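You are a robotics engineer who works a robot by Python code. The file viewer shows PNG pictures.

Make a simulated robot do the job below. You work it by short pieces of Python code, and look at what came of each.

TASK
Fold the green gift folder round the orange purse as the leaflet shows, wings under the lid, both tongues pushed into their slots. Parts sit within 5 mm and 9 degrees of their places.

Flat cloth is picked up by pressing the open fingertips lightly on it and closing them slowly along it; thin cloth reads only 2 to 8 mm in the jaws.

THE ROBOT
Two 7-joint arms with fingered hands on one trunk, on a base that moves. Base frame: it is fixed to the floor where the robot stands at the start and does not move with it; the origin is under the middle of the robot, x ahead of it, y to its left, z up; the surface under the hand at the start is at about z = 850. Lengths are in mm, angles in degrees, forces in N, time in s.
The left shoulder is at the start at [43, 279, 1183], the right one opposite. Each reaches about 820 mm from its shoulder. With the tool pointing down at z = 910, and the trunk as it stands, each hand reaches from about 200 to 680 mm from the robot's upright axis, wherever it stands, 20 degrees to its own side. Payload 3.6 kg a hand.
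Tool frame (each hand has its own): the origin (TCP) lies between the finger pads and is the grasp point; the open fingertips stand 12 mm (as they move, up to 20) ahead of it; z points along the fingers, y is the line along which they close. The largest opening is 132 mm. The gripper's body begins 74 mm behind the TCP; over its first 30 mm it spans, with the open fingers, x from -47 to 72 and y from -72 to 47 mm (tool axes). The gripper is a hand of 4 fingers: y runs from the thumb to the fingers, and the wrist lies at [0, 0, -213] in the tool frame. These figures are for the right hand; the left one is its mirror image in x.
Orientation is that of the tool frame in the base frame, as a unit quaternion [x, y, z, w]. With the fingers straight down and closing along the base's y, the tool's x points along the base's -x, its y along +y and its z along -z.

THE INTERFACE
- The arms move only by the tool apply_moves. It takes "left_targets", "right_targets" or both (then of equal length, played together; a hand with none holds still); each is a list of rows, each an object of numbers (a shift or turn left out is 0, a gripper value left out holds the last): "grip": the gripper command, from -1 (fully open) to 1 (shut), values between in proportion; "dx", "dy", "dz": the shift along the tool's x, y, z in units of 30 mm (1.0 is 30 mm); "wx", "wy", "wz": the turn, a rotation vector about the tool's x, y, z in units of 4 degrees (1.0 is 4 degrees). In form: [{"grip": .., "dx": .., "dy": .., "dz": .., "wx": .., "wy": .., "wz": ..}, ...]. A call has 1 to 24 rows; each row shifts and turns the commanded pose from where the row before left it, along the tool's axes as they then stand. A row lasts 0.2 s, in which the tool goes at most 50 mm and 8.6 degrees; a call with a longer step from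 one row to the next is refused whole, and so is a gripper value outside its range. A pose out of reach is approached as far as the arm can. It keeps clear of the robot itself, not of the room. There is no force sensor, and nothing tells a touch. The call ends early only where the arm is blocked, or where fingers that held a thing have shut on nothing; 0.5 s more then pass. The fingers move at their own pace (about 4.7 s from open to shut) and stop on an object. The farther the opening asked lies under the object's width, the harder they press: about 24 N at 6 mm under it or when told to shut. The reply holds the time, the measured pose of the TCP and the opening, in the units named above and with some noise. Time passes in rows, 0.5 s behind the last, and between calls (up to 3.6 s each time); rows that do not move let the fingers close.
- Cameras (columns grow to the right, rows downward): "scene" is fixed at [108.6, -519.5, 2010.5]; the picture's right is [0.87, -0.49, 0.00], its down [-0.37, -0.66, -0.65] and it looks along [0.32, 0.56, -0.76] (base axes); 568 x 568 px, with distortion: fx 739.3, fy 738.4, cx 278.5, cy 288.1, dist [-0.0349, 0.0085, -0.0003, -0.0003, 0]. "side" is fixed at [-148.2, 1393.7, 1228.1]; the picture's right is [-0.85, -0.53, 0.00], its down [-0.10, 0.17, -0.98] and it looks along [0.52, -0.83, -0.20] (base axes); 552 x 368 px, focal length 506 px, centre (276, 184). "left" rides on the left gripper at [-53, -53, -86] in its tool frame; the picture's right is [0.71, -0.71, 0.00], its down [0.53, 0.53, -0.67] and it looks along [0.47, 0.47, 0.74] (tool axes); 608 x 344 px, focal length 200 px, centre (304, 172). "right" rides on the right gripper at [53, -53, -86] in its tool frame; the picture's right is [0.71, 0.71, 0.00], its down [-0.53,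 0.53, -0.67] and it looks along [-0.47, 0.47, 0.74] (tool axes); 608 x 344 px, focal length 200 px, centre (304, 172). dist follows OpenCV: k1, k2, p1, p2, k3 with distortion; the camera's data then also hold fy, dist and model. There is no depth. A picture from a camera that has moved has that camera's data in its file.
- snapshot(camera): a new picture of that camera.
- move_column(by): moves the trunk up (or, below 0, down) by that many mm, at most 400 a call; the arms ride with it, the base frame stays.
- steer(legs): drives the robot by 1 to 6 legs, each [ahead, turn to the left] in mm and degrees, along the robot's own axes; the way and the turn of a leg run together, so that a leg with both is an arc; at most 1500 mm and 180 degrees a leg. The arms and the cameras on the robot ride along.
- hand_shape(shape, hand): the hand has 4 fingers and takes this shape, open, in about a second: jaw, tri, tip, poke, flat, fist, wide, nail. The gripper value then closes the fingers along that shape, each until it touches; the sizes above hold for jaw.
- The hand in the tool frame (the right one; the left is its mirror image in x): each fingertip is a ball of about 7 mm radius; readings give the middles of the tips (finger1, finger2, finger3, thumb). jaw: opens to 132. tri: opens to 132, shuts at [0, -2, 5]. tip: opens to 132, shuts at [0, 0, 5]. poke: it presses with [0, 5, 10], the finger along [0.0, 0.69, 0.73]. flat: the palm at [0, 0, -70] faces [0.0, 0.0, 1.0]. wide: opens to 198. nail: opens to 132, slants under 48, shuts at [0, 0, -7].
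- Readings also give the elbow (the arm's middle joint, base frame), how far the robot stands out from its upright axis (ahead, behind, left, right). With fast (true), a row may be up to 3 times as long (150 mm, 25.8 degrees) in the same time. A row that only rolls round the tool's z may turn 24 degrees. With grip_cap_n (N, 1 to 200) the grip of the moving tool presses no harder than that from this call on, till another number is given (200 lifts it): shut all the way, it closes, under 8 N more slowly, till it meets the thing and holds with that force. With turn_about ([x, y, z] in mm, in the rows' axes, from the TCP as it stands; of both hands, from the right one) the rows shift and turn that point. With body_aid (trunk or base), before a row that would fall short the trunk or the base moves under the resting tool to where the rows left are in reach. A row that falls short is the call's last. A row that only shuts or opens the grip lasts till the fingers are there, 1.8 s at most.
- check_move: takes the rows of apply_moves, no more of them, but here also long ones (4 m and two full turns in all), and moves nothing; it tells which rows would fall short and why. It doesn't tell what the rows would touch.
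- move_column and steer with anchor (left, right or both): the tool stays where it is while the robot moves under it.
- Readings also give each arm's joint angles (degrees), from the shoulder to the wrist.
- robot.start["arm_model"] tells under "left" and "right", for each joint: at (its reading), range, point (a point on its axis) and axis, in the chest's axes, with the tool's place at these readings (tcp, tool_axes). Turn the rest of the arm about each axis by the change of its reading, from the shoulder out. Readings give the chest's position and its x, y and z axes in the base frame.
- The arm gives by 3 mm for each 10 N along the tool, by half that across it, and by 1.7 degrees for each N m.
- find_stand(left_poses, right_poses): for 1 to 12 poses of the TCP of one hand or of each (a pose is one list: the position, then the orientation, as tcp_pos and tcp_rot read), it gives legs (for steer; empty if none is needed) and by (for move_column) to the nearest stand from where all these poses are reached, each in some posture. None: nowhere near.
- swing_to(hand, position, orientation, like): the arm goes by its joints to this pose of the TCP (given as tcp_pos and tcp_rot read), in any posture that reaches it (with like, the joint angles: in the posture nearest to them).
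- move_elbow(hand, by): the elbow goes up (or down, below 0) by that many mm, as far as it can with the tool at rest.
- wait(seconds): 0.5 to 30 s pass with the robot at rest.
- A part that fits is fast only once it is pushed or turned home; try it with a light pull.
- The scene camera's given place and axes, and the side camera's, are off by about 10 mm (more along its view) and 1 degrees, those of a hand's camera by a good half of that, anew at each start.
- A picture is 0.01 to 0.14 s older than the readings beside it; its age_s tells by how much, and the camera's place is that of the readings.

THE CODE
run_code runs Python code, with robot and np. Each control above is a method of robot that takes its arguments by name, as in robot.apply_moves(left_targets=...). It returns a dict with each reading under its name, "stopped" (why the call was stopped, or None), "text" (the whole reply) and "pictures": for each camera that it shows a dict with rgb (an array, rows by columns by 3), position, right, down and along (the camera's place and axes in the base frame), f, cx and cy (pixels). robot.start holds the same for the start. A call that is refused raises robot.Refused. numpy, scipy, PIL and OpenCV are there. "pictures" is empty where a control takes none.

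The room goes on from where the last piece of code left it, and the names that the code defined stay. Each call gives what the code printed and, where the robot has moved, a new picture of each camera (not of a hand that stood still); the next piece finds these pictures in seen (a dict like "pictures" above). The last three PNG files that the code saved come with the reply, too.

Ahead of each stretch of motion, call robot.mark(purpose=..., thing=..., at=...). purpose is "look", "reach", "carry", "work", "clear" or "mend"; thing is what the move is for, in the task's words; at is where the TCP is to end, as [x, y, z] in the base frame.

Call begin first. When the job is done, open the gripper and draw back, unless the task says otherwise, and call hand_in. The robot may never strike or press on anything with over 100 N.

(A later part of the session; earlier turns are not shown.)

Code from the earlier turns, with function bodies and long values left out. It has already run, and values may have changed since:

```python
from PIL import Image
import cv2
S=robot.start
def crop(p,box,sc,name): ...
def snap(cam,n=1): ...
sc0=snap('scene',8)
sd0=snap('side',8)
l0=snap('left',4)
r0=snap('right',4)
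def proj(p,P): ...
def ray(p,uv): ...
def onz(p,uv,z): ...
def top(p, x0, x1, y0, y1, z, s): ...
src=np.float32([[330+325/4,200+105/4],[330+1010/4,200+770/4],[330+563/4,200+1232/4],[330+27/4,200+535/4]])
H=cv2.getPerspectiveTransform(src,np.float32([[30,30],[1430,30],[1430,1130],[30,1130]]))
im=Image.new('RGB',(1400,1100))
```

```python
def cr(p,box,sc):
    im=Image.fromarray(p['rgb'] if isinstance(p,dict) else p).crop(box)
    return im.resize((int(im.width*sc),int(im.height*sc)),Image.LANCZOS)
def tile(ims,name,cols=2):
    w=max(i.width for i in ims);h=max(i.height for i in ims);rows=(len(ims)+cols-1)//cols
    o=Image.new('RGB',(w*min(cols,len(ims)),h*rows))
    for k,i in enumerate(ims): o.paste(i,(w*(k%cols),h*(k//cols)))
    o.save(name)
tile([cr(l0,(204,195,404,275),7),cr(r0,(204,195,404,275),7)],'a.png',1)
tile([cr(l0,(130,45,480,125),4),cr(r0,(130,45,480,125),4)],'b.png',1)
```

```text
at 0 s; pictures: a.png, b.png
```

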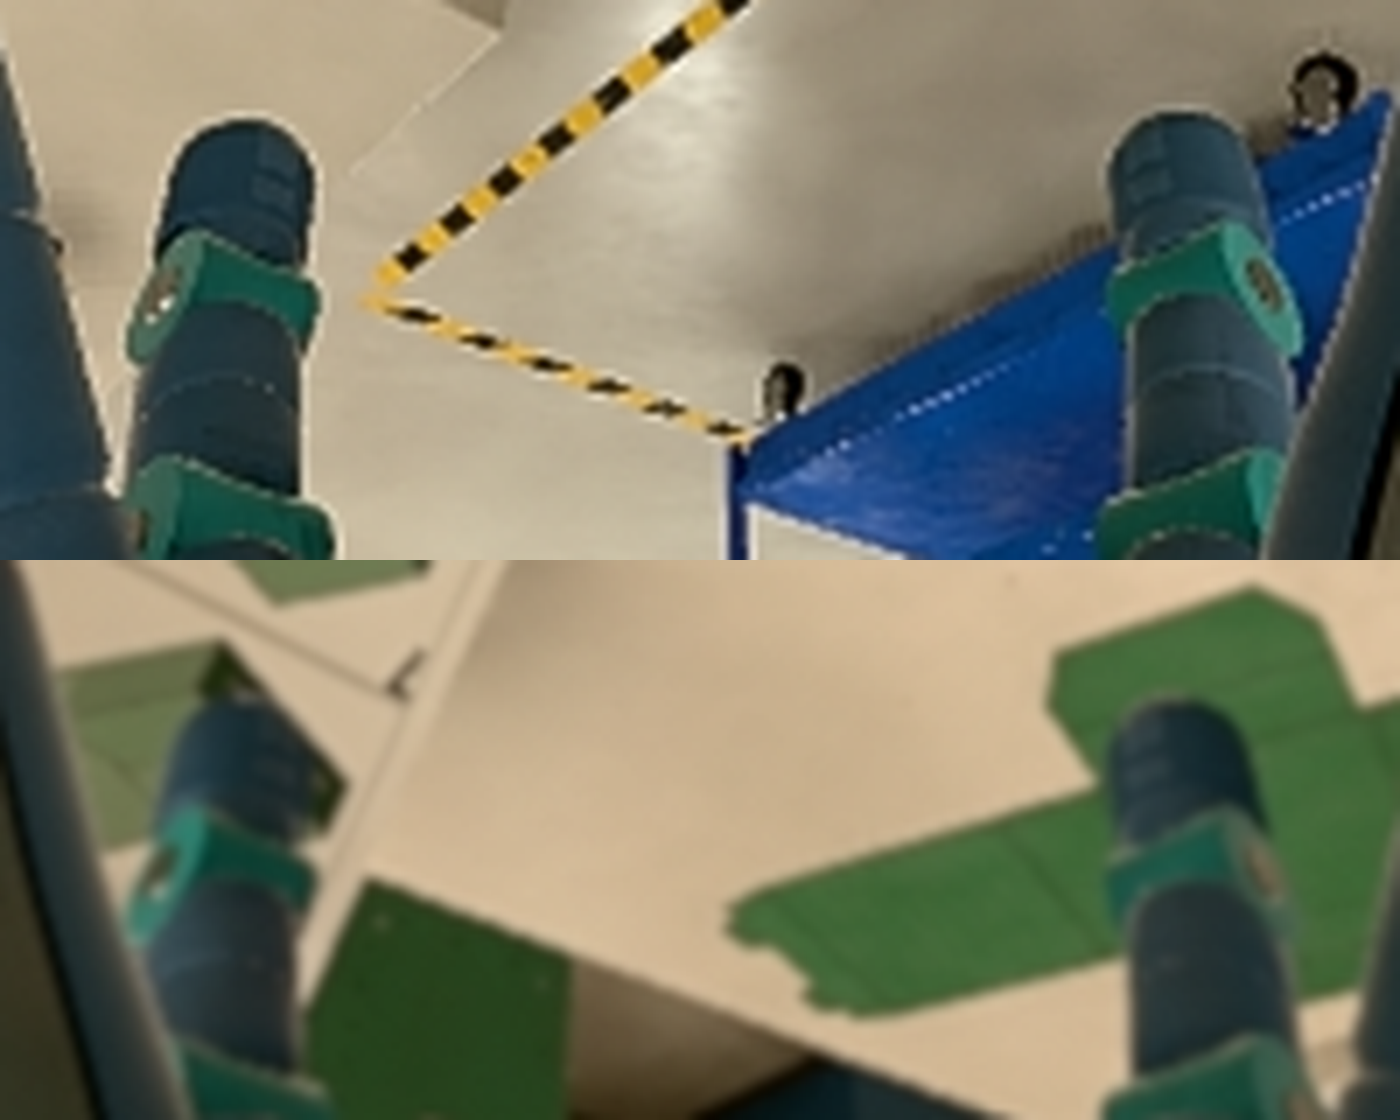

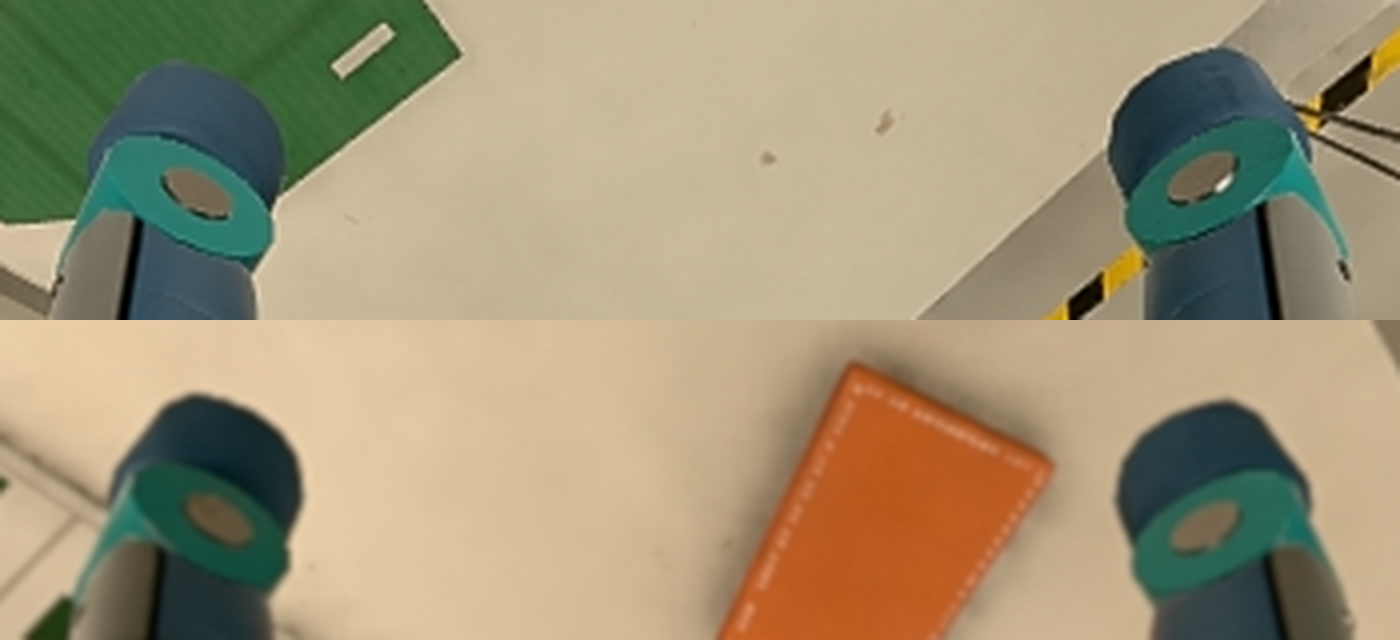

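```python
from scipy.spatial.transform import Rotation as Rot
from scipy.optimize import least_squares
def C(box,sc,d): return {k:(box[0]+v[0]/sc,box[1]+v[1]/sc) for k,v in d.items()}
obs={'scene':{},'side':{},'left':{},'right':{}}
obs['scene'].update(C((160,150),6,dict(B_fl=(190,301),B_bl=(480,248),B_fr=(272,592),F_r=(146,614),F_l=(75,323),WL_f1=(163,188),WL_f2=(189,129),WL_b2=(387,96),WL_b1=(441,141),WR_f1=(307,718),WR_f2=(371,780),L_l=(893,178),P_l=(958,184),L_r=(1003,452),P_r=(1062,427),Tl_o=(998,205),Tl_i=(1014,245),Tr_i=(1062,345),Tr_o=(1080,388),Sl=(153,376),Sr=(194,527))))
obs['side'].update(C((120,215),9,dict(B_bl=(397,365),B_br=(897,243),B_fl=(657,484),B_fr=(1163,334),F_l=(772,539),F_r=(1274,381),WL_b1=(180,430),WL_b2=(90,479),WL_f2=(258,572),WL_f1=(420,551),WR_b1=(1085,192),WR_b2=(1198,183),WR_f2=(1384,246),WR_f1=(1335,287),P_l=(80,205),Sl=(835,466),Sr=(1100,391))))
obs['left'].update(C((70,0),7,dict(B_bl=(240,148),B_fr=(1098,224),F_r=(1229,409),WL_b1=(106,320),WL_b2=(120,455),WL_f2=(428,709),WR_f1=(1307,40),Sr=(1056,404))))
obs['right'].update(C((300-705/6,190),6,dict(WR_b1=(1026,155),WR_b2=(1033,109),WR_f2=(1204,51),WR_f1=(1259,80),B_fr=(1291,157))))
obs['scene'].update(C((195,340),10,dict(p_nl=(90,603),p_nr=(478,878),p_fr=(914,397))))
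obs['right'].update(C((300,45),7,dict(p_nr=(300,72),p_nl=(660,255),p_fl=(362,697),p_fr=(62,585))))
obs['side'].update(C((315,205),12,dict(p_fl=(133,197),p_nl=(682,220),p_nr=(680,120),p_fr=(150,97),pb_fl=(130,250),pb_nl=(682,277))))
obs['side'].update(C((260,50),10,dict(lt0=(173,685),lt1=(289,720),lt3=(613,680),lt2=(770,712),rt2=(782,812),rt1=(910,848),rt3=(1108,805))))
obs['scene'].update(C((95,130),10,dict(lt2=(146,595),lt3=(730,712),lt0=(954,310),lt1=(392,205))))
obs['scene'].update(C((195,340),10,dict(rt0=(364,312))))
obs['left'].update(C((204,195),7,dict(lt1=(243,188),lt2=(1180,182))))
obs['right'].update(C((204,195-80),7,dict(rt2=(243,768),rt1=(1180,768))))
def tips(r,h):
    return np.array(r[h+'_tcp_pos'])+Rot.from_quat(r[h+'_tcp_rot']).apply(np.array(r[h+'_fingertips']))
nomR=np.array([[73,0,5],[0,73,5],[-73,0,5],[0,-73,5.]]); nomL=nomR*[-1,1,1]
LT=np.array(S['left_tcp_pos'])+Rot.from_quat(S['left_tcp_rot']).apply(nomL); RT=np.array(S['right_tcp_pos'])+Rot.from_quat(S['right_tcp_rot']).apply(nomR)
names='x y z yaw a b Hf w1 w2 c Ll Lp cp Lt to ti su sv aF aL aR aB px py pyaw pa pb ph'.split()
x0=[590,580,850,-14,57,79,45,60,90,18,160,185,5,198,52,32,22,41,0,0,0,0,410,150,20,62,45,15]
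def model(q):
    g=dict(zip(names,q)); a,b=g['a'],g['b']; r=np.radians
    F=lambda s,v:[-a-s*np.cos(r(g['aF'])),v,s*np.sin(r(g['aF']))]
    Bk=lambda s,v:[a+s*np.cos(r(g['aB'])),v,s*np.sin(r(g['aB']))]
    L=lambda s,u:[u,b+s*np.cos(r(g['aL'])),s*np.sin(r(g['aL']))]
    R=lambda s,u:[u,-b-s*np.cos(r(g['aR'])),s*np.sin(r(g['aR']))]
    P=dict(B_fl=[-a,b,0],B_fr=[-a,-b,0],B_bl=[a,b,0],B_br=[a,-b,0],F_l=F(g['Hf'],b),F_r=F(g['Hf'],-b),Sl=F(g['su'],g['sv']),Sr=F(g['su'],-g['sv']),
      L_l=Bk(g['Ll'],b),L_r=Bk(g['Ll'],-b),P_l=Bk(g['Lp'],b-g['cp']),P_r=Bk(g['Lp'],-b+g['cp']),Tl_o=Bk(g['Lt'],g['to']),Tl_i=Bk(g['Lt'],g['ti']),Tr_o=Bk(g['Lt'],-g['to']),Tr_i=Bk(g['Lt'],-g['ti']))
    for n,f in (('WL',L),('WR',R)):
        P[n+'_f1']=f(g['w1'],-a);P[n+'_b1']=f(g['w1'],a);P[n+'_f2']=f(g['w2'],-a+g['c']);P[n+'_b2']=f(g['w2'],a-g['c'])
    Rz=Rot.from_euler('z',g['yaw'],degrees=True)
    P={k:Rz.apply(v)+[g['x'],g['y'],g['z']] for k,v in P.items()}
    Rp=Rot.from_euler('z',g['pyaw'],degrees=True)
    for k,(s,t) in dict(nl=(-1,1),nr=(-1,-1),fl=(1,1),fr=(1,-1)).items():
        P['p_'+k]=Rp.apply([s*g['pa'],t*g['pb'],g['ph']-1])+[g['px'],g['py'],g['z']]
        P['pb_'+k]=Rp.apply([s*g['pa'],t*g['pb'],-1])+[g['px'],g['py'],g['z']]
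    for i in range(4): P['lt%d'%i]=LT[i];P['rt%d'%i]=RT[i]
    return P
def adj(p,d):
    q=dict(p); R=Rot.from_rotvec(np.radians(d[3:6]))
    q['position']=p['position']+d[:3]
    for k in('right','down','along'): q[k]=R.apply(p[k])
    return q
cams0=dict(scene=sc0,side=sd0,left=l0,right=r0)
def res(v,show=False):
    P=model(v[:len(names)]); out=[]
    for i,(c,p) in enumerate(cams0.items()):
        d=v[len(names)+6*i:][:6]; q=adj(p,d)
        ks=list(obs[c]); e=proj(q,[P[k] for k in ks])-np.array([obs[c][k] for k in ks])
        if show: print(c,{k:tuple(np.round(x,1)) for k,x in zip(ks,e.tolist()) if np.hypot(*x)>0.7})
        w=np.array([1.0 if (k[1]=='t' and c in('left','right')) else 0.4 for k in ks])
        out+=list((e/w[:,None]).ravel()); s=1 if c in('scene','side') else .55
        out+=list(d[:3]/(8*s))+list(d[3:]/(0.7*s))
    return np.array(out)
sol=least_squares(res,np.r_[x0,np.zeros(24)],loss='soft_l1')
cov=np.linalg.inv(sol.jac.T@sol.jac); sd=np.sqrt(np.diag(cov))
for n,v,s in zip(names,sol.x,sd): print(n,round(v,1),'+-',round(s,1))
print(sol.x[len(names):].reshape(4,6).round(2)); res(sol.x,True)
```

```text
x 567.2 +- 1.2
y 550.1 +- 1.3
z 851.7 +- 1.1
yaw -14.4 +- 0.1
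a 53.9 +- 0.3
b 75.9 +- 0.4
Hf 44.5 +- 0.5
w1 62.5 +- 0.5
w2 93.7 +- 0.6
c 15.7 +- 0.4
Ll 161.0 +- 1.7
Lp 184.8 +- 1.0
cp 8.8 +- 1.0
Lt 196.5 +- 0.9
to 50.8 +- 0.9
ti 28.1 +- 1.0
su 21.1 +- 0.5
sv 39.9 +- 0.6
aF -1.5 +- 0.9
aL -0.3 +- 0.4
aR -0.3 +- 0.4
aB -0.3 +- 0.3
px 406.7 +- 0.8
py 133.4 +- 1.0
pyaw 23.1 +- 0.2
pa 61.5 +- 0.3
pb 44.4 +- 0.3
ph 13.4 +- 0.9
[[  5.57  14.71 -19.68  -0.65   0.13   0.27]
 [  7.44  -3.93  -1.02  -0.3   -0.1    0.26]
 [  3.16  -2.92  -4.    -0.03   0.3   -0.49]
 [ -2.58  -4.95  -2.51  -0.12   0.33   0.43]]
scene {'B_fl': (np.float64(0.5), np.float64(-0.5))}
side {'B_bl': (np.float64(1.1), np.float64(0.4)), 'WR_b1': (np.float64(-1.0), np.float64(0.2))}
left {}
right {'p_nr': (np.float64(0.2), np.float64(0.9))}
at 0 s; pictures: none, as the robot has not moved
```

```python
CAL={c:sol.x[len(names)+6*i:][:6].copy() for i,c in enumerate(cams0)}
G=dict(zip(names,sol.x))
scA=adj(sc0,CAL['scene']); sdA=adj(sd0,CAL['side']); lA=adj(l0,CAL['left']); rA=adj(r0,CAL['right'])
print('table corners',onz(scA,[(27,234),(279,127),(218,533)],850).round())
print('table2',onz(scA,[(17,222),(266,115)],850).round())
print('side',onz(sdA,[(334,328),(46,263),(451,186)],850).round())
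print('leaflet foot',onz(scA,[(333.75,330),(472.5,515.5),(560,462)],850).round())
def tri(ps,uvs):
    A=np.zeros((3,3));b=np.zeros(3)
    for p,uv in zip(ps,uvs):
        d=ray(p,uv)[0];M=np.eye(3)-np.outer(d,d);A+=M;b+=M@p['position']
    return np.linalg.solve(A,b)
print('leaflet top',tri([scA,sdA],[(415.75,207),(237,123)]))
print('t2 corner',tri([scA,sdA],[(17,222),(319,344)]))
def ony(p,uv,y):
    d=ray(p,uv); return p['position']+d*((y-p['position'][1])/d[:,1])[:,None]
print('chest',ony(sdA,[(455,195),(455,140)],150).round(),ony(sdA,[(490,240),(537,240)],0).round())
def rect(p,o,eu,ev,u0,u1,v0,v1,s):
    us=np.arange(u1,u0,-1/s); vs=np.arange(v1,v0,-1/s)
    U,V=np.meshgrid(us,vs,indexing='ij')
    P=np.asarray(o)+U.reshape(-1,1)*np.asarray(eu)+V.reshape(-1,1)*np.asarray(ev)
    uv=(proj(p,P)-0.5).astype(np.float32); uv[(P-p['position'])@p['along']<1]=-10
    return cv2.remap(p['rgb'],uv[:,0].reshape(U.shape),uv[:,1].reshape(U.shape),cv2.INTER_CUBIC)
yw=np.radians(G['yaw']); eu=np.array([np.cos(yw),np.sin(yw),0]); ev=np.array([-eu[1],eu[0],0]); o=np.array([G['x'],G['y'],G['z']])
im=rect(scA,o,eu,ev,-110,265,-180,180,3.5)
g=im[...,1].astype(float)
Image.fromarray(np.clip((im.astype(float)-30)*2.2,0,255).astype(np.uint8)).save('a.png')
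from scipy.signal import find_peaks
from scipy.ndimage import gaussian_filter1d as gf
pr=gf(g[:,int((180-60)*3.5):int((180+30)*3.5)].mean(1),2); pk,_=find_peaks(-pr,prominence=2); print('u creases',(265-pk/3.5).round(1))
pr=gf(g[:,int((180-48)*3.5):int((180-31)*3.5)].mean(1)+g[:,int((180+31)*3.5):int((180+48)*3.5)].mean(1),2); pk,_=find_peaks(-pr,prominence=3); print('u creases',(265-pk/3.5).round(1))
pr=gf(g[int((265+10)*3.5):int((265+48)*3.5)].mean(0),2); pk,_=find_peaks(-pr,prominence=5); print('v creases',(180-pk/3.5).round(1))
Image.fromarray(rect(lA,o,eu,ev,-110,130,-180,180,3.5)).save('b.png')
```

```text
table corners [[180. 714. 850.]
 [829. 771. 850.]
 [250. -72. 850.]]
table2 [[171. 760. 850.]
 [824. 828. 850.]]
side [[ 173.  715.  850.]
 [ 826.  777.  850.]
 [ 294. -555.  850.]]
leaflet foot [[ 620.  179.  850.]
 [ 620. -245.  850.]
 [ 809. -243.  850.]]
leaflet top [ 759.8724951   172.11577618 1115.34818211]
t2 corner [172.73396202 765.22788492 845.55215428]
chest [[ 126.  150.  966.]
 [ 135.  150. 1098.]] [[ 61.   0. 824.]
 [-49.   0. 842.]]
u creases [ 243.6  236.1  213.9  192.7   99.9   55.9  -55.9  -70.1  -81.   -97.
 -104.7]
u creases [ 256.4  247.6  239.3  213.9  200.1  155.9  121.9  100.1   84.1   68.4
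   56.1  -55.9  -70.1  -81.   -96.7 -105. ]
v creases [ 117.4   74.9  -75.4 -118.  -168.3]
at 0 s; pictures: a.png, b.png
```

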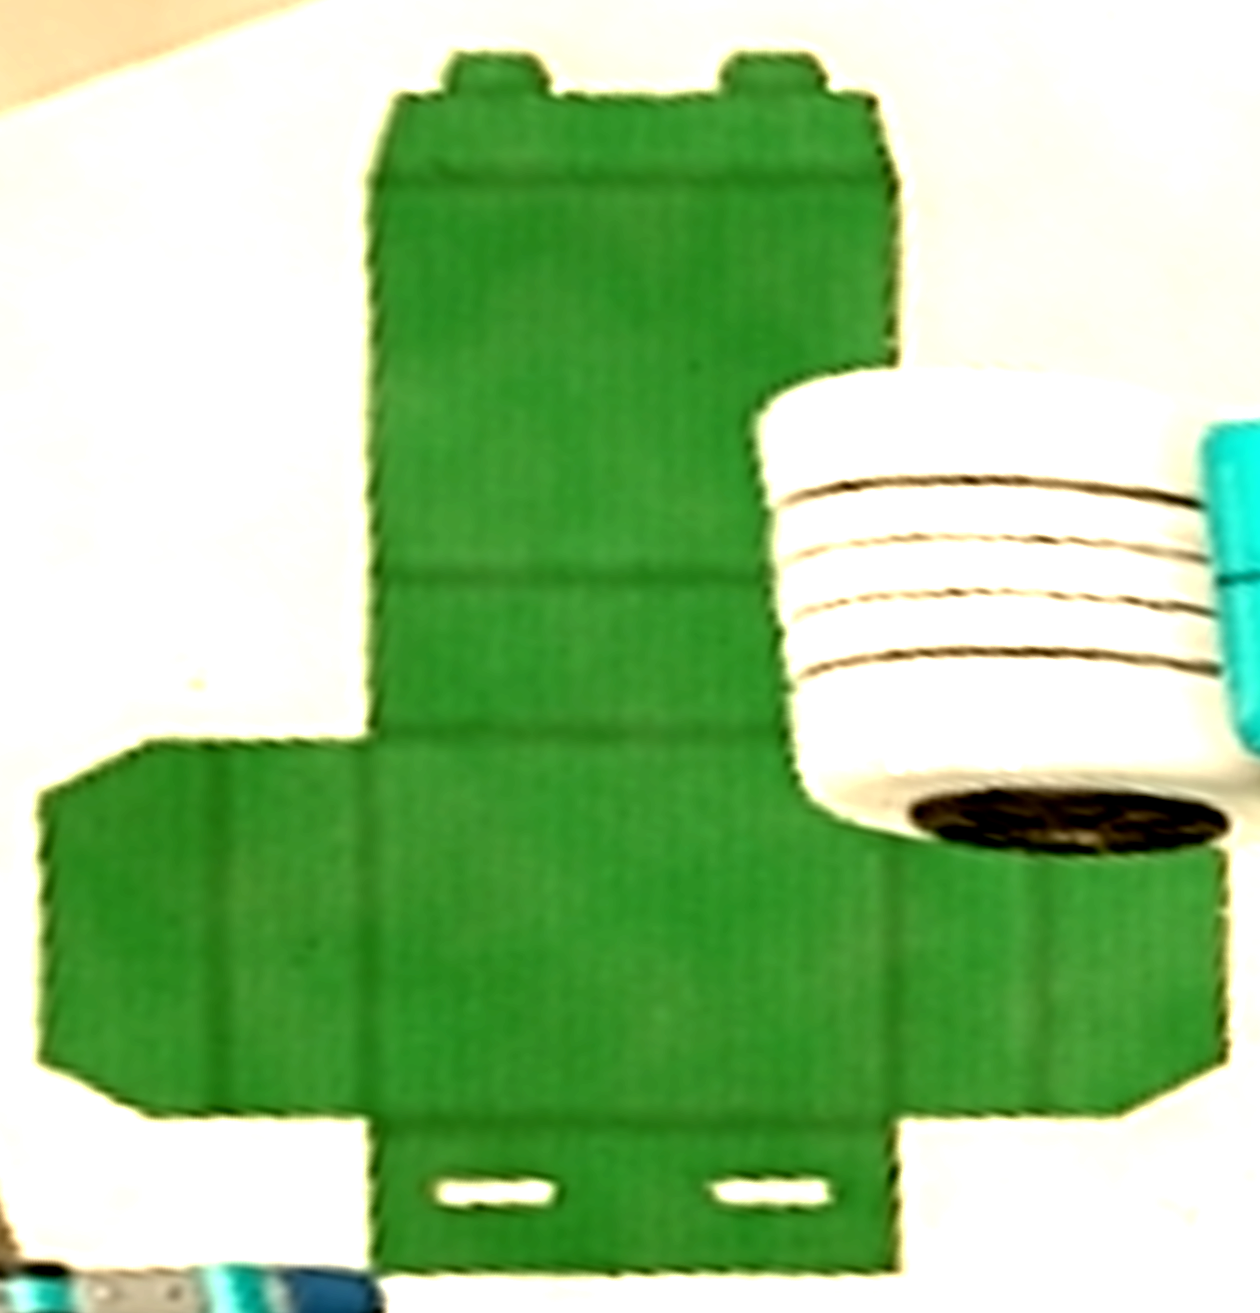

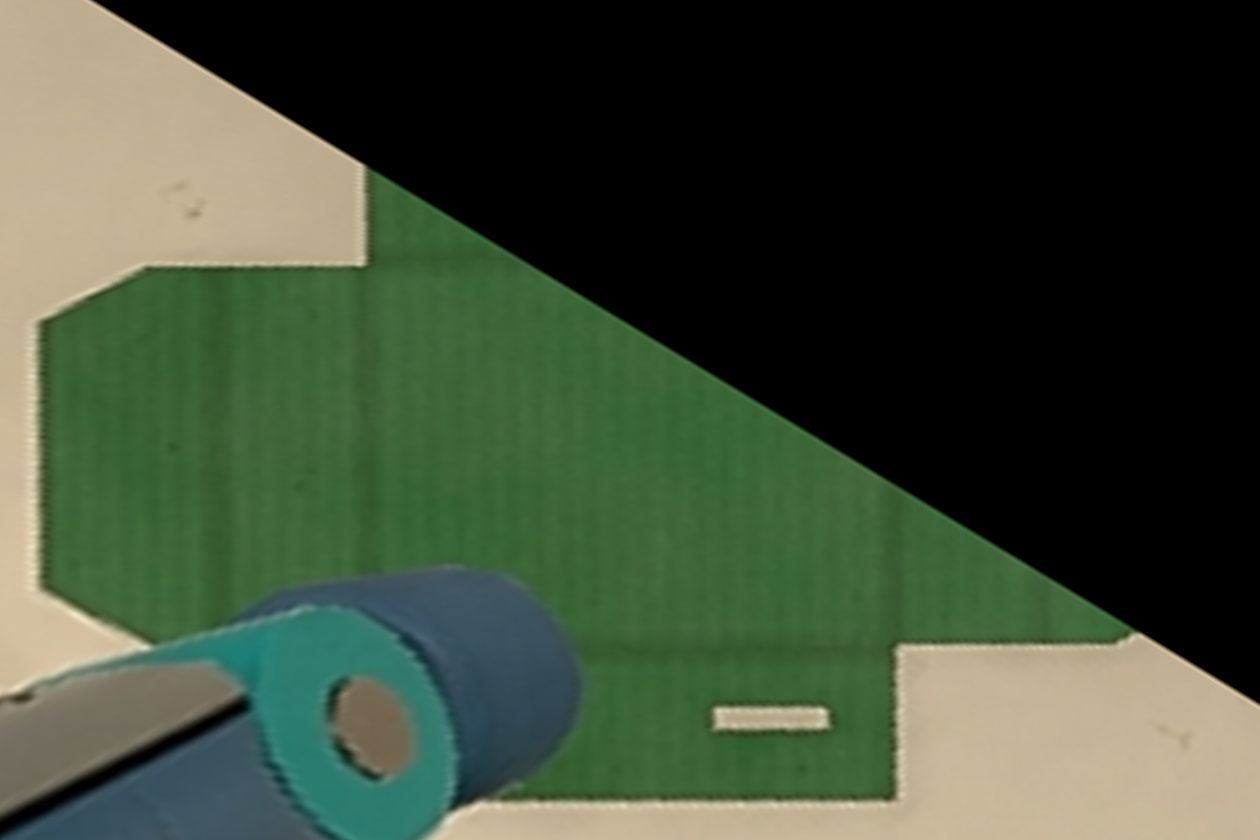

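```python
tcpL=np.array(S['left_tcp_pos'])
print((ony(scA,[(111.8,182.8),(115.3,168.5),(188.5,156.3),(181.8,145.8)],425.1-7.5)-tcpL).round(1))
print((ony(lA,[(179,93),(173,154)],425.1-7.5)-tcpL).round(1))
print((tri([lA,scA],[(179,93),(188.5,156.3)])-tcpL).round(1),(tri([lA,scA],[(173,154),(181.8,145.8)])-tcpL).round(1))
print((ony(sdA,[(260+21.4,50+48.6),(260+69.4,50+50.4),(260+73.8,50+63.2),(260+17.4,50+60.8)],425.1+7.5)-tcpL).round(1))
print('bases',(ony(sdA,[(260+31.5,50+32.5),(260+62,50+32.5)],425.1)-tcpL).round(1))
AM=S['arm_model']
def fk(h,q,chest=None,full=False):
    m=AM[h]; R=np.eye(3); t=np.zeros(3); pts=[];axs=[]
    for a0,qi,p,ax in zip(m['at'],q,m['point'],m['axis']):
        p=np.array(p);ax=np.array(ax);ax=ax/np.linalg.norm(ax)
        pts.append(R@p+t);axs.append(R@ax)
        Ri=cv2.Rodrigues(ax*np.radians(qi-a0))[0]
        t=R@(p-Ri@p)+t; R=R@Ri
    P=R@np.array(m['tcp'])+t; A=R@np.array(m['tool_axes']).T
    cp,cR=chest
    if full: return cp+cR@P,cR@A,np.array(pts)@cR.T+cp,np.array(axs)@cR.T
    return cp+cR@P,cR@A
def chest_of(r): return np.array(r['chest position']),np.array(r['chest axes']).T
for h in('left','right'):
    P,A,pts,_=fk(h,S[h+'_joint angles'],chest_of(S),True); print(P.round(1),pts.round(),sep='\n')
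print([m for m in dir(robot) if not m.startswith('_')])
```

```text
[[-69.   -7.5  13.7]
 [-58.3  -7.5  40. ]
 [ 68.8  -7.5  13.4]
 [ 59.2  -7.5  40. ]]
[[68.5 -7.5 14.2]
 [58.7 -7.5 39.4]]
[68.9 -6.7 12.8] [58.5 -9.4 41.4]
[[ 58.    7.5  39.7]
 [-58.5   7.5  37.8]
 [-69.2   7.5  11.8]
 [ 68.3   7.5  12.9]]
bases [[ 37.1   0.   74.2]
 [-36.8   0.   74.2]]
[ 387.1  425.  1159.7]
[[  25.  214. 1173.]
 [  44.  278. 1184.]
 [  74.  366. 1197.]
 [ 167.  561. 1243.]
 [ 247.  534. 1289.]
 [ 387.  425. 1373.]
 [ 387.  425. 1318.]]
[ 416.7   40.7 1100.1]
[[  25. -215. 1173.]
 [  46. -277. 1192.]
 [ 139. -266. 1189.]
 [ 353. -215. 1194.]
 [ 393. -135. 1230.]
 [ 417.   41. 1313.]
 [ 417.   41. 1258.]]
['Refused', 'start']
at 0 s; pictures: none, as the robot has not moved
```

```python
from scipy.spatial.transform import Slerp
DOWN=Rot.from_quat([0,1,0,0])
def ori(yaw,lean=None):
    # lean: horizontal vector (base) toward which the wrist leans, its length in degrees
    R=Rot.from_euler('z',yaw,degrees=True)*DOWN
    if lean is not None and np.linalg.norm(lean)>1e-9:
        l=np.array([lean[0],lean[1],0.]); R=Rot.from_rotvec(np.radians(np.cross([0,0,1.],l)))*R
    return R
cmd={h:(np.array(S[h+'_tcp_pos'],float),DOWN) for h in('left','right')}
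last=S
def torows(start,poses,grips=None):
    p,R=start; rows=[]
    for i,(p2,R2) in enumerate(poses):
        d=R.inv().apply(np.asarray(p2)-p)/30; w=np.degrees((R.inv()*R2).as_rotvec())/4
        row=dict(zip(('dx','dy','dz','wx','wy','wz'),map(float,np.r_[d,w])))
        if grips is not None and grips[i] is not None: row['grip']=float(grips[i])
        rows.append(row); p,R=np.asarray(p2,float),R2
    return rows
def chk(**k):
    a={h+'_targets':torows(cmd[h],v) for h,v in k.items()}
    r=robot.check_move(**a); print(r['text'] if isinstance(r,dict) else r)
A=np.array
chk(left=[(A([541,521,930]),ori(75)),(A([541,521,862]),ori(75)),(A([420,450,862]),ori(30)),(A([380,170,862]),ori(5)),(A([400,250,930]),ori(60)),(A([555,180,855]),ori(95)),(A([525,180,855]),ori(95,[-28,0])),(A([520,180,960]),ori(95)),(A([270,160,960]),ori(95)),(A([265,160,855]),ori(95,[-5,0])),(A([295,160,855]),ori(95,[28,0])),(A([260,160,870]),ori(95,[-15,0]))])
chk(right=[(A([407,133,930]),ori(23)),(A([407,133,862]),ori(23)),(A([410,160,862]),ori(5)),(A([410,200,862]),ori(5)),(A([410,230,862]),ori(5))])
```

```text
left hand would fall short: row 12 (row 12: joint 4 at its end (1 is at the shoulder); short by 4.0 mm and 5.0 degrees; the last pose is in reach with the trunk moved by 50.0 mm; with body_aid the robot looks for a place from which the rows are in reach)
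left fingertips at the last pose, as now bent (base frame): [[255.0, 233.0, 866.0], [190.0, 154.0, 848.0], [267.0, 88.0, 869.0], [331.0, 167.0, 886.0]]
right hand would fall short: row 2, 3, 4, 5 (row 2: the arm would meet the robot's body; short by 43.0 mm and 0.0 degrees; no clear posture reaches the last pose from here; with body_aid the robot looks for a place from which the rows are in reach)
right fingertips at the last pose, as now bent (base frame): [[337.0, 223.0, 858.0], [403.0, 301.0, 858.0], [481.0, 236.0, 858.0], [415.0, 157.0, 858.0]]
at 0 s; pictures: scene, side
```

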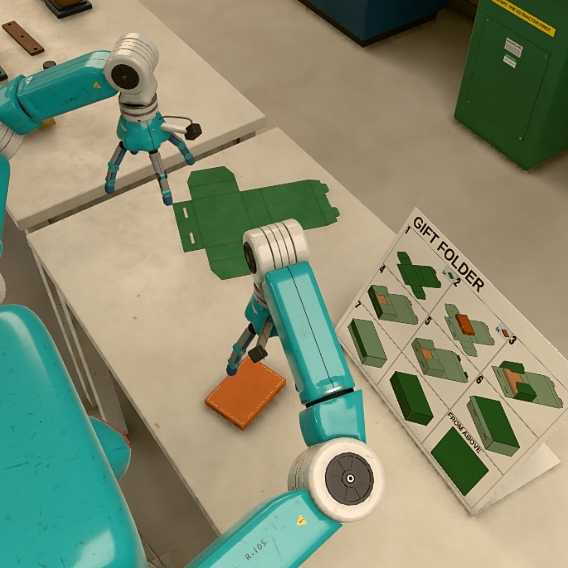

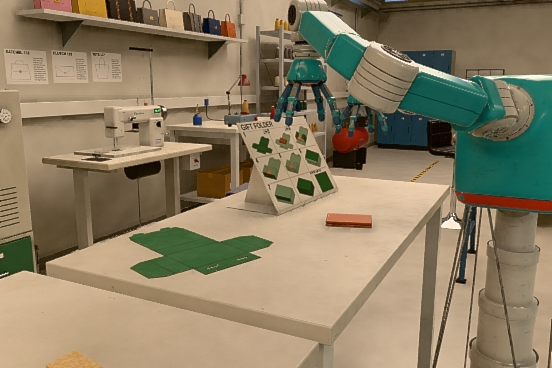

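```python
import re
def ck(**k):
    a={h+'_targets':torows(cmd[h],v) for h,v in k.items()}
    r=robot.check_move(**a); return '\n'.join(l for l in r['text'].split('\n') if 'fingertips' not in l)
for x in (260,330,400,480,550):
    for y in (-60,0,50,100,133):
        t=ck(right=[(A([x,y,1000]),ori(10)),(A([x,y,860]),ori(10))])
        print(x,y,t[:230].replace('with body_aid the robot looks for a place from which the rows are in reach',''))
print(robot.find_stand(right_poses=[[407,133,862]+list(ori(23).as_quat())]))
```

```text
260 -60 every row is in reach
260 0 every row is in reach
260 50 every row is in reach
260 100 every row is in reach
260 133 every row is in reach
330 -60 every row is in reach
330 0 every row is in reach
330 50 every row is in reach
330 100 every row is in reach
330 133 every row is in reach
400 -60 every row is in reach
400 0 every row is in reach
400 50 every row is in reach
400 100 every row is in reach
400 133 right hand would fall short: row 2 (row 2: the arm would meet the robot's body; short by 28.0 mm and 0.0 degrees; the last pose is in reach with the trunk moved by -100.0 mm; with body_aid the robot looks for a place from which th
480 -60 every row is in reach
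480 0 every row is in reach
480 50 every row is in reach
480 100 right hand would fall short: row 2 (row 2: the arm would meet the robot's body; short by 57.0 mm and 0.0 degrees; the last pose is in reach with the trunk moved by -50.0 mm; with body_aid the robot looks for a place from which the
480 133 right hand would fall short: row 1, 2 (row 1: the arm would meet the robot's body; short by 37.0 mm and 3.0 degrees; no clear posture reaches the last pose from here; it does with the base 100.0 mm ahead and 0.0 to the left and th
550 -60 every row is in reach
550 0 every row is in reach
550 50 right hand would fall short: row 1, 2 (row 1: the arm would meet the robot's body; short by 7.0 mm and 0.0 degrees; the last pose is in reach with the trunk moved by -100.0 mm; with body_aid the robot looks for a place from which 
550 100 right hand would fall short: row 1, 2 (row 1: the arm would meet the robot's body; short by 55.0 mm and 3.0 degrees; no clear posture reaches the last pose from here; it does with the base 100.0 mm ahead and 0.0 to the left and th
550 133 right hand would fall short: row 1, 2 (row 1: the arm would meet the robot's body; short by 83.0 mm and 4.0 degrees; no clear posture reaches the last pose from here; it does with the base 200.0 mm ahead and 0.0 to the left; with 
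{'stopped': None, 'text': 'legs: [[0.0, 45.0], [106.1, 0.0], [0.0, -45.0]]\nby: 0.0', 'legs': [[0.0, 45.0], [106.1, 0.0], [0.0, -45.0]], 'by': 0.0, 'pictures': {}}
at 0 s; pictures: scene, side
```

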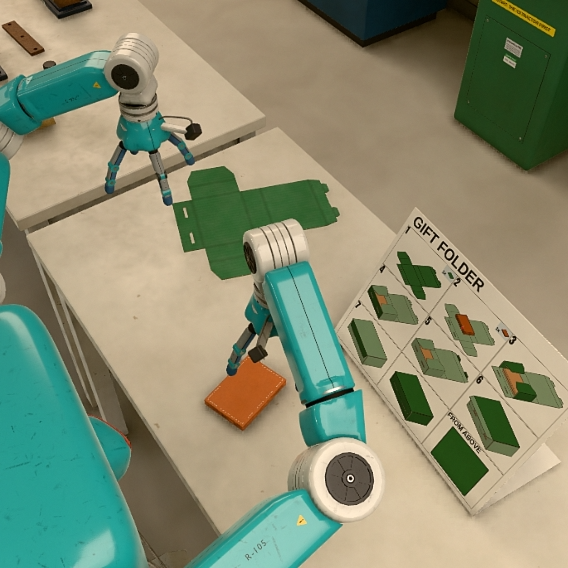

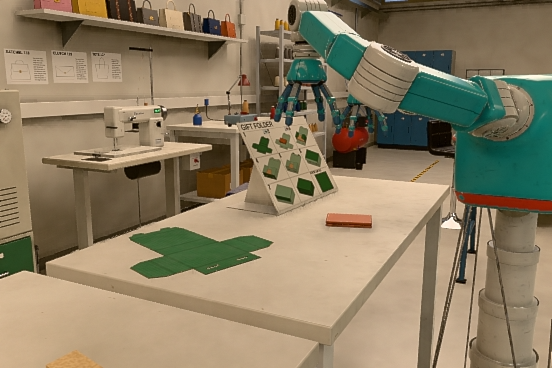

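```python
robot.mark(purpose='reach',thing='orange purse and green gift folder',at=[407,133,863])
last=robot.steer(legs=[[0,8]]); print(last['text'])
for i in range(4):
    r=robot.snapshot(camera='left'); print(r['pictures']['left']['position'],r['pictures']['left']['along'],list(r.keys()))
print(r['text'])
```

```text
t: 1.2
left_tcp_pos: [323.1, 469.4, 1156.9]
left_tcp_rot: [-0.07, 0.998, -0.001, 0.0]
left_gripper_width: 131.8
left_shape: jaw
left_fingertips: [[-72.4, 0.2, 4.3], [0.5, 73.7, 5.2], [73.5, -0.6, 4.7], [0.0, -73.0, 5.1]]
left_joint angles: [67.0, 87.3, -33.1, 103.4, -73.9, 115.3, -52.2]
left_elbow: [84.8, 574.3, 1243.4]
right_tcp_pos: [407.5, 92.0, 1098.6]
right_tcp_rot: [-0.07, 0.998, 0.001, -0.001]
right_gripper_width: 132.2
right_shape: jaw
right_fingertips: [[72.4, 0.7, 4.8], [0.6, 72.1, 4.6], [-71.8, 0.2, 4.4], [0.3, -72.1, 4.3]]
right_joint angles: [91.4, 10.7, -46.6, 77.8, 82.2, -115.3, -7.7]
right_elbow: [381.8, -171.0, 1196.1]
trunk travel left (down, up): [-448.0, 227.0]
robot x, y, heading: [0.2, -9.8, 8.1]
stands out: [496.0, 258.0, 627.0, 349.0]
chest position: [5.2, -5.4, 1170.7]
chest axes: [[0.99, 0.1395, -0.0216], [-0.1395, 0.9902, 0.0], [0.0214, 0.003, 0.9998]]
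[ 385.   425.5 1244.4] [-0.5347  0.4018 -0.7434] ['stopped', 'text', 'taken', 'pictures']
[ 385.   425.5 1244.4] [-0.5347  0.4018 -0.7434] ['stopped', 'text', 'taken', 'pictures']
[ 385.   425.5 1244.4] [-0.5347  0.4018 -0.7434] ['stopped', 'text', 'taken', 'pictures']
[ 385.   425.5 1244.4] [-0.5347  0.4018 -0.7434] ['stopped', 'text', 'taken', 'pictures']
taken
at 1 s; pictures: scene, right, left, side
```

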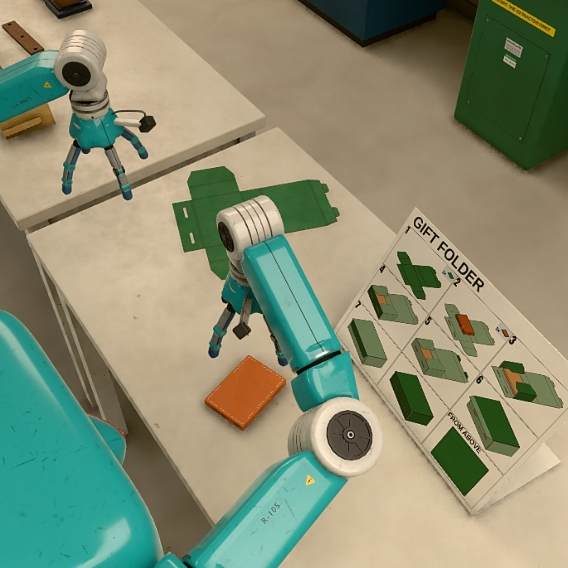

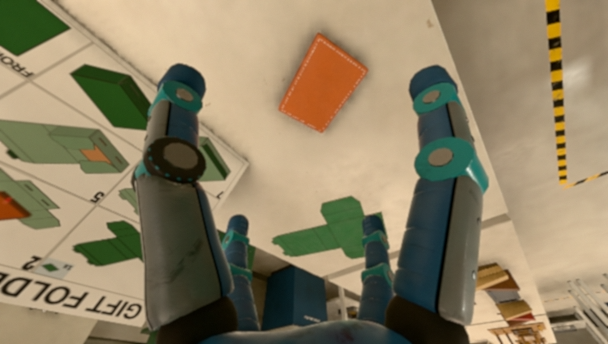

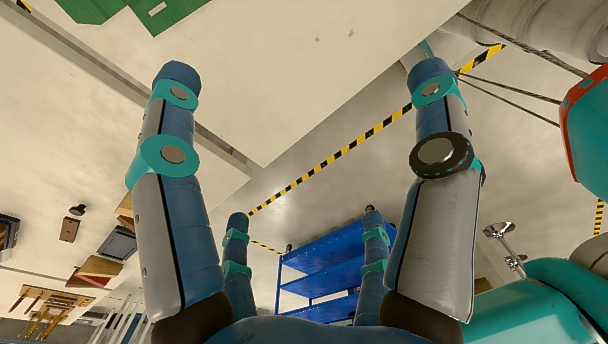

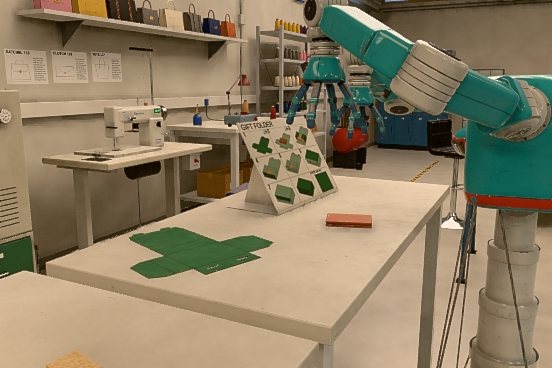

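```python
def pose(r,h): return np.array(r[h+'_tcp_pos'],float),Rot.from_quat(r[h+'_tcp_rot'])
def axes(p): return np.array([p['right'],p['down'],p['along']])
# hand-camera corrections, in the camera's own axes
HC={c:np.r_[axes(cams0[c])@CAL[c][:3],axes(cams0[c])@CAL[c][3:]] for c in('left','right')}
def fix(c,p):
    if c in HC:
        M=axes(p).T; return adj(p,np.r_[M@HC[c][:3],M@HC[c][3:]])
    return adj(p,CAL[c])
def cam(c,n=2): return fix(c,snap(c,n))
def over(p,pts=None,lines=(),box=None,sc=3,col=(255,0,255),gain=1):
    H,W=p['rgb'].shape[:2]; box=box or (0,0,W,H)
    im=np.clip(np.array(cr(p,box,sc))*float(gain),0,255).astype(np.uint8)
    f=lambda P:((proj(p,P)-box[:2])*sc-0.5)
    if pts is not None:
        for P in pts:
            if (P-p['position'])@p['along']>5: cv2.circle(im,tuple(int(round(t)) for t in f(P)[0]),3,col,1,cv2.LINE_AA)
    for L in lines:
        L=np.asarray(L,float)
        for a,b in zip(L[:-1],L[1:]):
            if min((a-p['position'])@p['along'],(b-p['position'])@p['along'])>5:
                u=(f([a,b])*16).round().astype(int); cv2.line(im,tuple(map(int,u[0])),tuple(map(int,u[1])),col,1,cv2.LINE_AA,4)
    return Image.fromarray(im)
P0=model(sol.x[:len(names)])
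pts=[v for k,v in P0.items() if k[1]!='t' and k[:2]!='pb']+list(tips(last,'left'))+list(tips(last,'right'))
V1={c:snap(c,3) for c in cams0}; R1=last
tile([over(fix('right',V1['right']),pts,box=(200,10,430,280),sc=3),over(fix('left',V1['left']),pts,box=(50,0,230,100),sc=4),over(fix('scene',V1['scene']),pts,box=(40,130,350,440),sc=2.5),over(fix('side',V1['side']),pts,box=(120,80,400,290),sc=2.7)],'a.png')
for h in cmd: cmd[h]=(pose(last,h)[0],ori(8.03))
print(ck(left=[(A([515,500,930]),ori(75.6)),(A([515,500,865]),ori(75.6)),(A([400,420,865]),ori(30)),(A([320,172,865]),ori(5)),(A([400,250,930]),ori(60)),(A([535,165,855]),ori(95)),(A([505,165,855]),ori(95,[-28,0])),(A([560,165,900]),ori(95)),(A([520,165,960]),ori(95)),(A([250,140,960]),ori(95)),(A([240,140,855]),ori(95,[-8,0])),(A([270,140,855]),ori(95,[28,0])),(A([230,140,870]),ori(95,[-5,0]))]))
print(ck(right=[(A([407,133,930]),ori(23)),(A([407,133,862]),ori(23)),(A([385,140,862]),ori(5)),(A([385,170,862]),ori(5))]))
```

```text
left hand would fall short: row 8, 10, 11, 12, 13 (row 8: the arm would meet the other arm; short by 67.0 mm and 26.0 degrees; another posture of the arm reaches the last pose; with body_aid the robot looks for a place from which the rows are in reach)
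every row is in reach
at 1 s; pictures: scene, side, a.png
```

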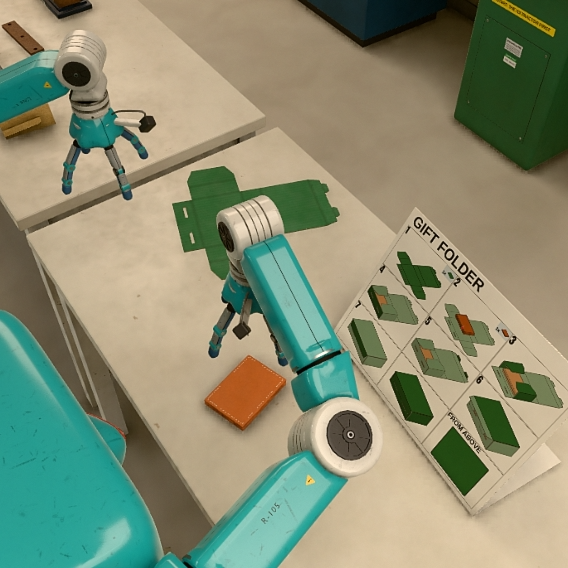

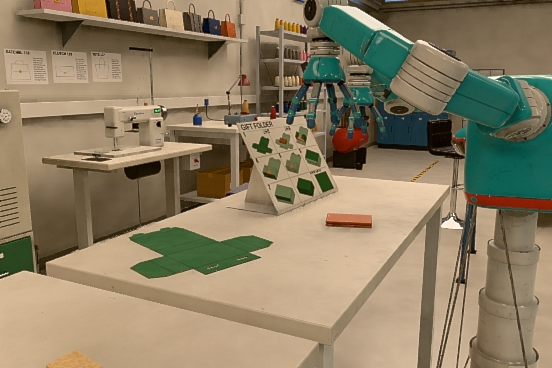

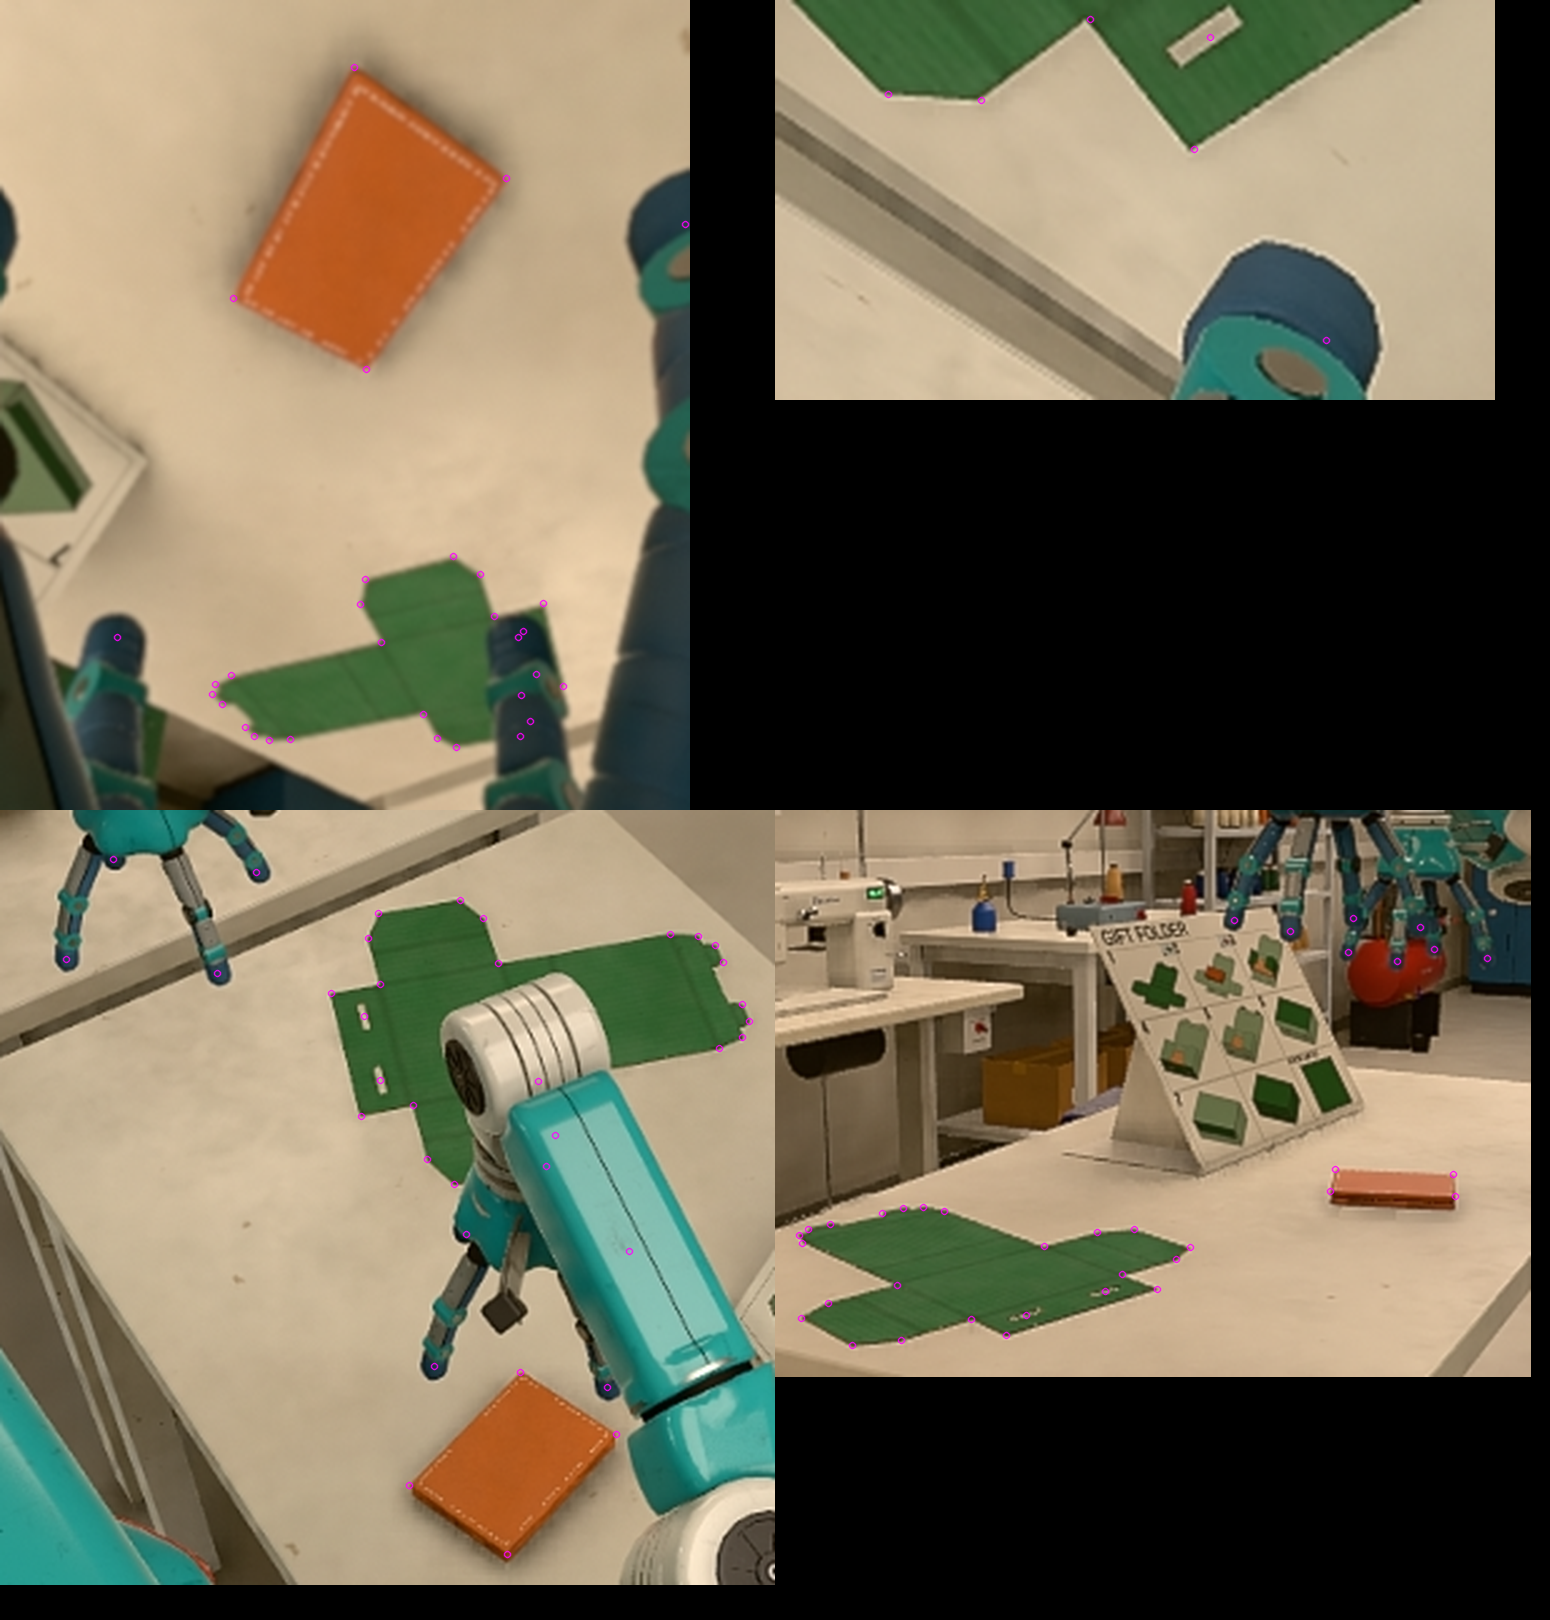

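```python
from scipy.interpolate import PchipInterpolator
def path(h,wps,v=35,w=6.5,n=None,start=None,ease=True):
    # smooth path through waypoints (pos,Rot); v mm and w degrees per row at the peak
    W=[start or cmd[h]]+list(wps)
    c=[max(np.linalg.norm(b[0]-a[0])/v,np.degrees((a[1].inv()*b[1]).magnitude())/w,1e-3) for a,b in zip(W[:-1],W[1:])]
    s=np.r_[0,np.cumsum(c)]
    if n is None: n=max(1,int(np.ceil(s[-1]*(1.25 if ease else 1))))
    t=np.linspace(0,1,n+1)[1:]
    if ease: t=0.5*t+0.5*(3*t*t-2*t**3)
    t=np.clip(t*s[-1],0,s[-1])
    P=PchipInterpolator(s,np.array([x[0] for x in W],float))(t); Rs=Slerp(s,Rot.concatenate([x[1] for x in W]))(t)
    return [(P[i],Rs[i]) for i in range(n)]
def gw(w): return float(np.clip(1-2*w/132,-1,1))
def rep(r,hs=('left','right')):
    for h in hs:
        p,R=pose(r,h); print(h,'t',r['t'],'tcp',p,'err',(p-cmd[h][0]).round(1),'rot err',np.degrees((R*cmd[h][1].inv()).as_rotvec()).round(1),'w',r[h+'_gripper_width'],r[h+'_fingertips'],'q',r[h+'_joint angles'])
LOG=[]
def go(left=None,right=None,gl=None,gr=None,quiet=False,**kw):
    global last
    D={h:list(v) for h,v in(('left',left),('right',right)) if v is not None}
    n=max(len(v) for v in D.values()); Gs={}
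    for h in D:
        D[h]+= [D[h][-1]]*(n-len(D[h])); g=gl if h=='left' else gr
        Gs[h]=[None]*n if g is None else ([gw(g)]*n if np.isscalar(g) else [None if x is None else gw(x) for x in g]+[None]*(n-len(g)))
    k=int(np.ceil(n/24)); cuts=np.linspace(0,n,k+1).round().astype(int)
    for i,j in zip(cuts[:-1],cuts[1:]):
        last=robot.apply_moves(**{h+'_targets':torows(cmd[h],D[h][i:j],Gs[h][i:j]) for h in D},**kw)
        for h in D: cmd[h]=(np.array(D[h][j-1][0],float),D[h][j-1][1])
        LOG.append(({k:v for k,v in last.items() if k!='pictures'},dict(cmd)))
        if last['stopped'] or 'short' in last['text']:
            print('STOPPED',last['stopped'],last['text']); rep(last,D); raise RuntimeError('stopped')
    if not quiet: rep(last,D)
    return last
robot.mark(purpose='reach',thing='orange purse (right hand), green gift folder (left hand)',at=[407,133,863])
pl=path('left',[(A([515,500,915.]),ori(75.6))]); pr=path('right',[(A([406.7,133.4,915.]),ori(23.1))],n=len(pl))
go(pl,pr,gl=89); print(last['text'])
V2={c:snap(c,3) for c in cams0}; R2=last
pts=[v for k,v in P0.items() if k[1]!='t' and k[:2]!='pb']+list(tips(last,'left'))+list(tips(last,'right'))
tile([over(fix('right',V2['right']),pts,sc=2.4),over(fix('left',V2['left']),pts,sc=2.4)],'a.png',1)
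```

```text
left t 4.8 tcp [513.8 499.8 917.2] err [-1.2 -0.2  2.2] rot err [0.3 0.2 0. ] w 88.6 [[-51.0, 0.9, 6.2], [-0.1, 51.5, 6.6], [50.5, 0.2, 6.0], [0.7, -51.4, 5.2]] q [67.2, 54.1, -58.1, 55.3, -98.5, 88.7, -9.5]
right t 4.8 tcp [405.7 134.2 915.4] err [-1.   0.8  0.4] rot err [-0.2 -0.  -0. ] w 132.2 [[72.4, 0.7, 4.8], [0.6, 72.1, 4.6], [-71.8, 0.2, 4.4], [0.3, -72.1, 4.3]] q [85.1, 5.5, -72.1, 70.9, 80.4, -89.1, -24.5]
t: 4.8
left_tcp_pos: [513.8, 499.8, 917.2]
left_tcp_rot: [-0.613, 0.79, 0.003, 0.0]
left_gripper_width: 88.6
left_shape: jaw
left_fingertips: [[-51.0, 0.9, 6.2], [-0.1, 51.5, 6.6], [50.5, 0.2, 6.0], [0.7, -51.4, 5.2]]
left_joint angles: [67.2, 54.1, -58.1, 55.3, -98.5, 88.7, -9.5]
left_elbow: [226.7, 497.6, 1146.3]
right_tcp_pos: [405.7, 134.2, 915.4]
right_tcp_rot: [-0.2, 0.98, -0.002, 0.0]
right_gripper_width: 132.2
right_shape: jaw
right_fingertips: [[72.4, 0.7, 4.8], [0.6, 72.1, 4.6], [-71.8, 0.2, 4.4], [0.3, -72.1, 4.3]]
right_joint angles: [85.1, 5.5, -72.1, 70.9, 80.4, -89.1, -24.5]
right_elbow: [366.4, -154.4, 1139.2]
left joints allow a turn about the tool's z of: [160.0, -180.0]
right joints allow a turn about the tool's z of: [200.0, -140.0]
trunk travel left (down, up): [-448.0, 227.0]
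robot x, y, heading: [0.2, -9.8, 8.1]
stands out: [678.0, 260.0, 531.0, 352.0]
chest position: [6.2, -6.6, 1170.7]
chest axes: [[0.9899, 0.1397, -0.0224], [-0.1397, 0.9902, -0.0001], [0.0221, 0.0032, 0.9997]]
at 5 s; pictures: scene, right, left, side, a.png
```

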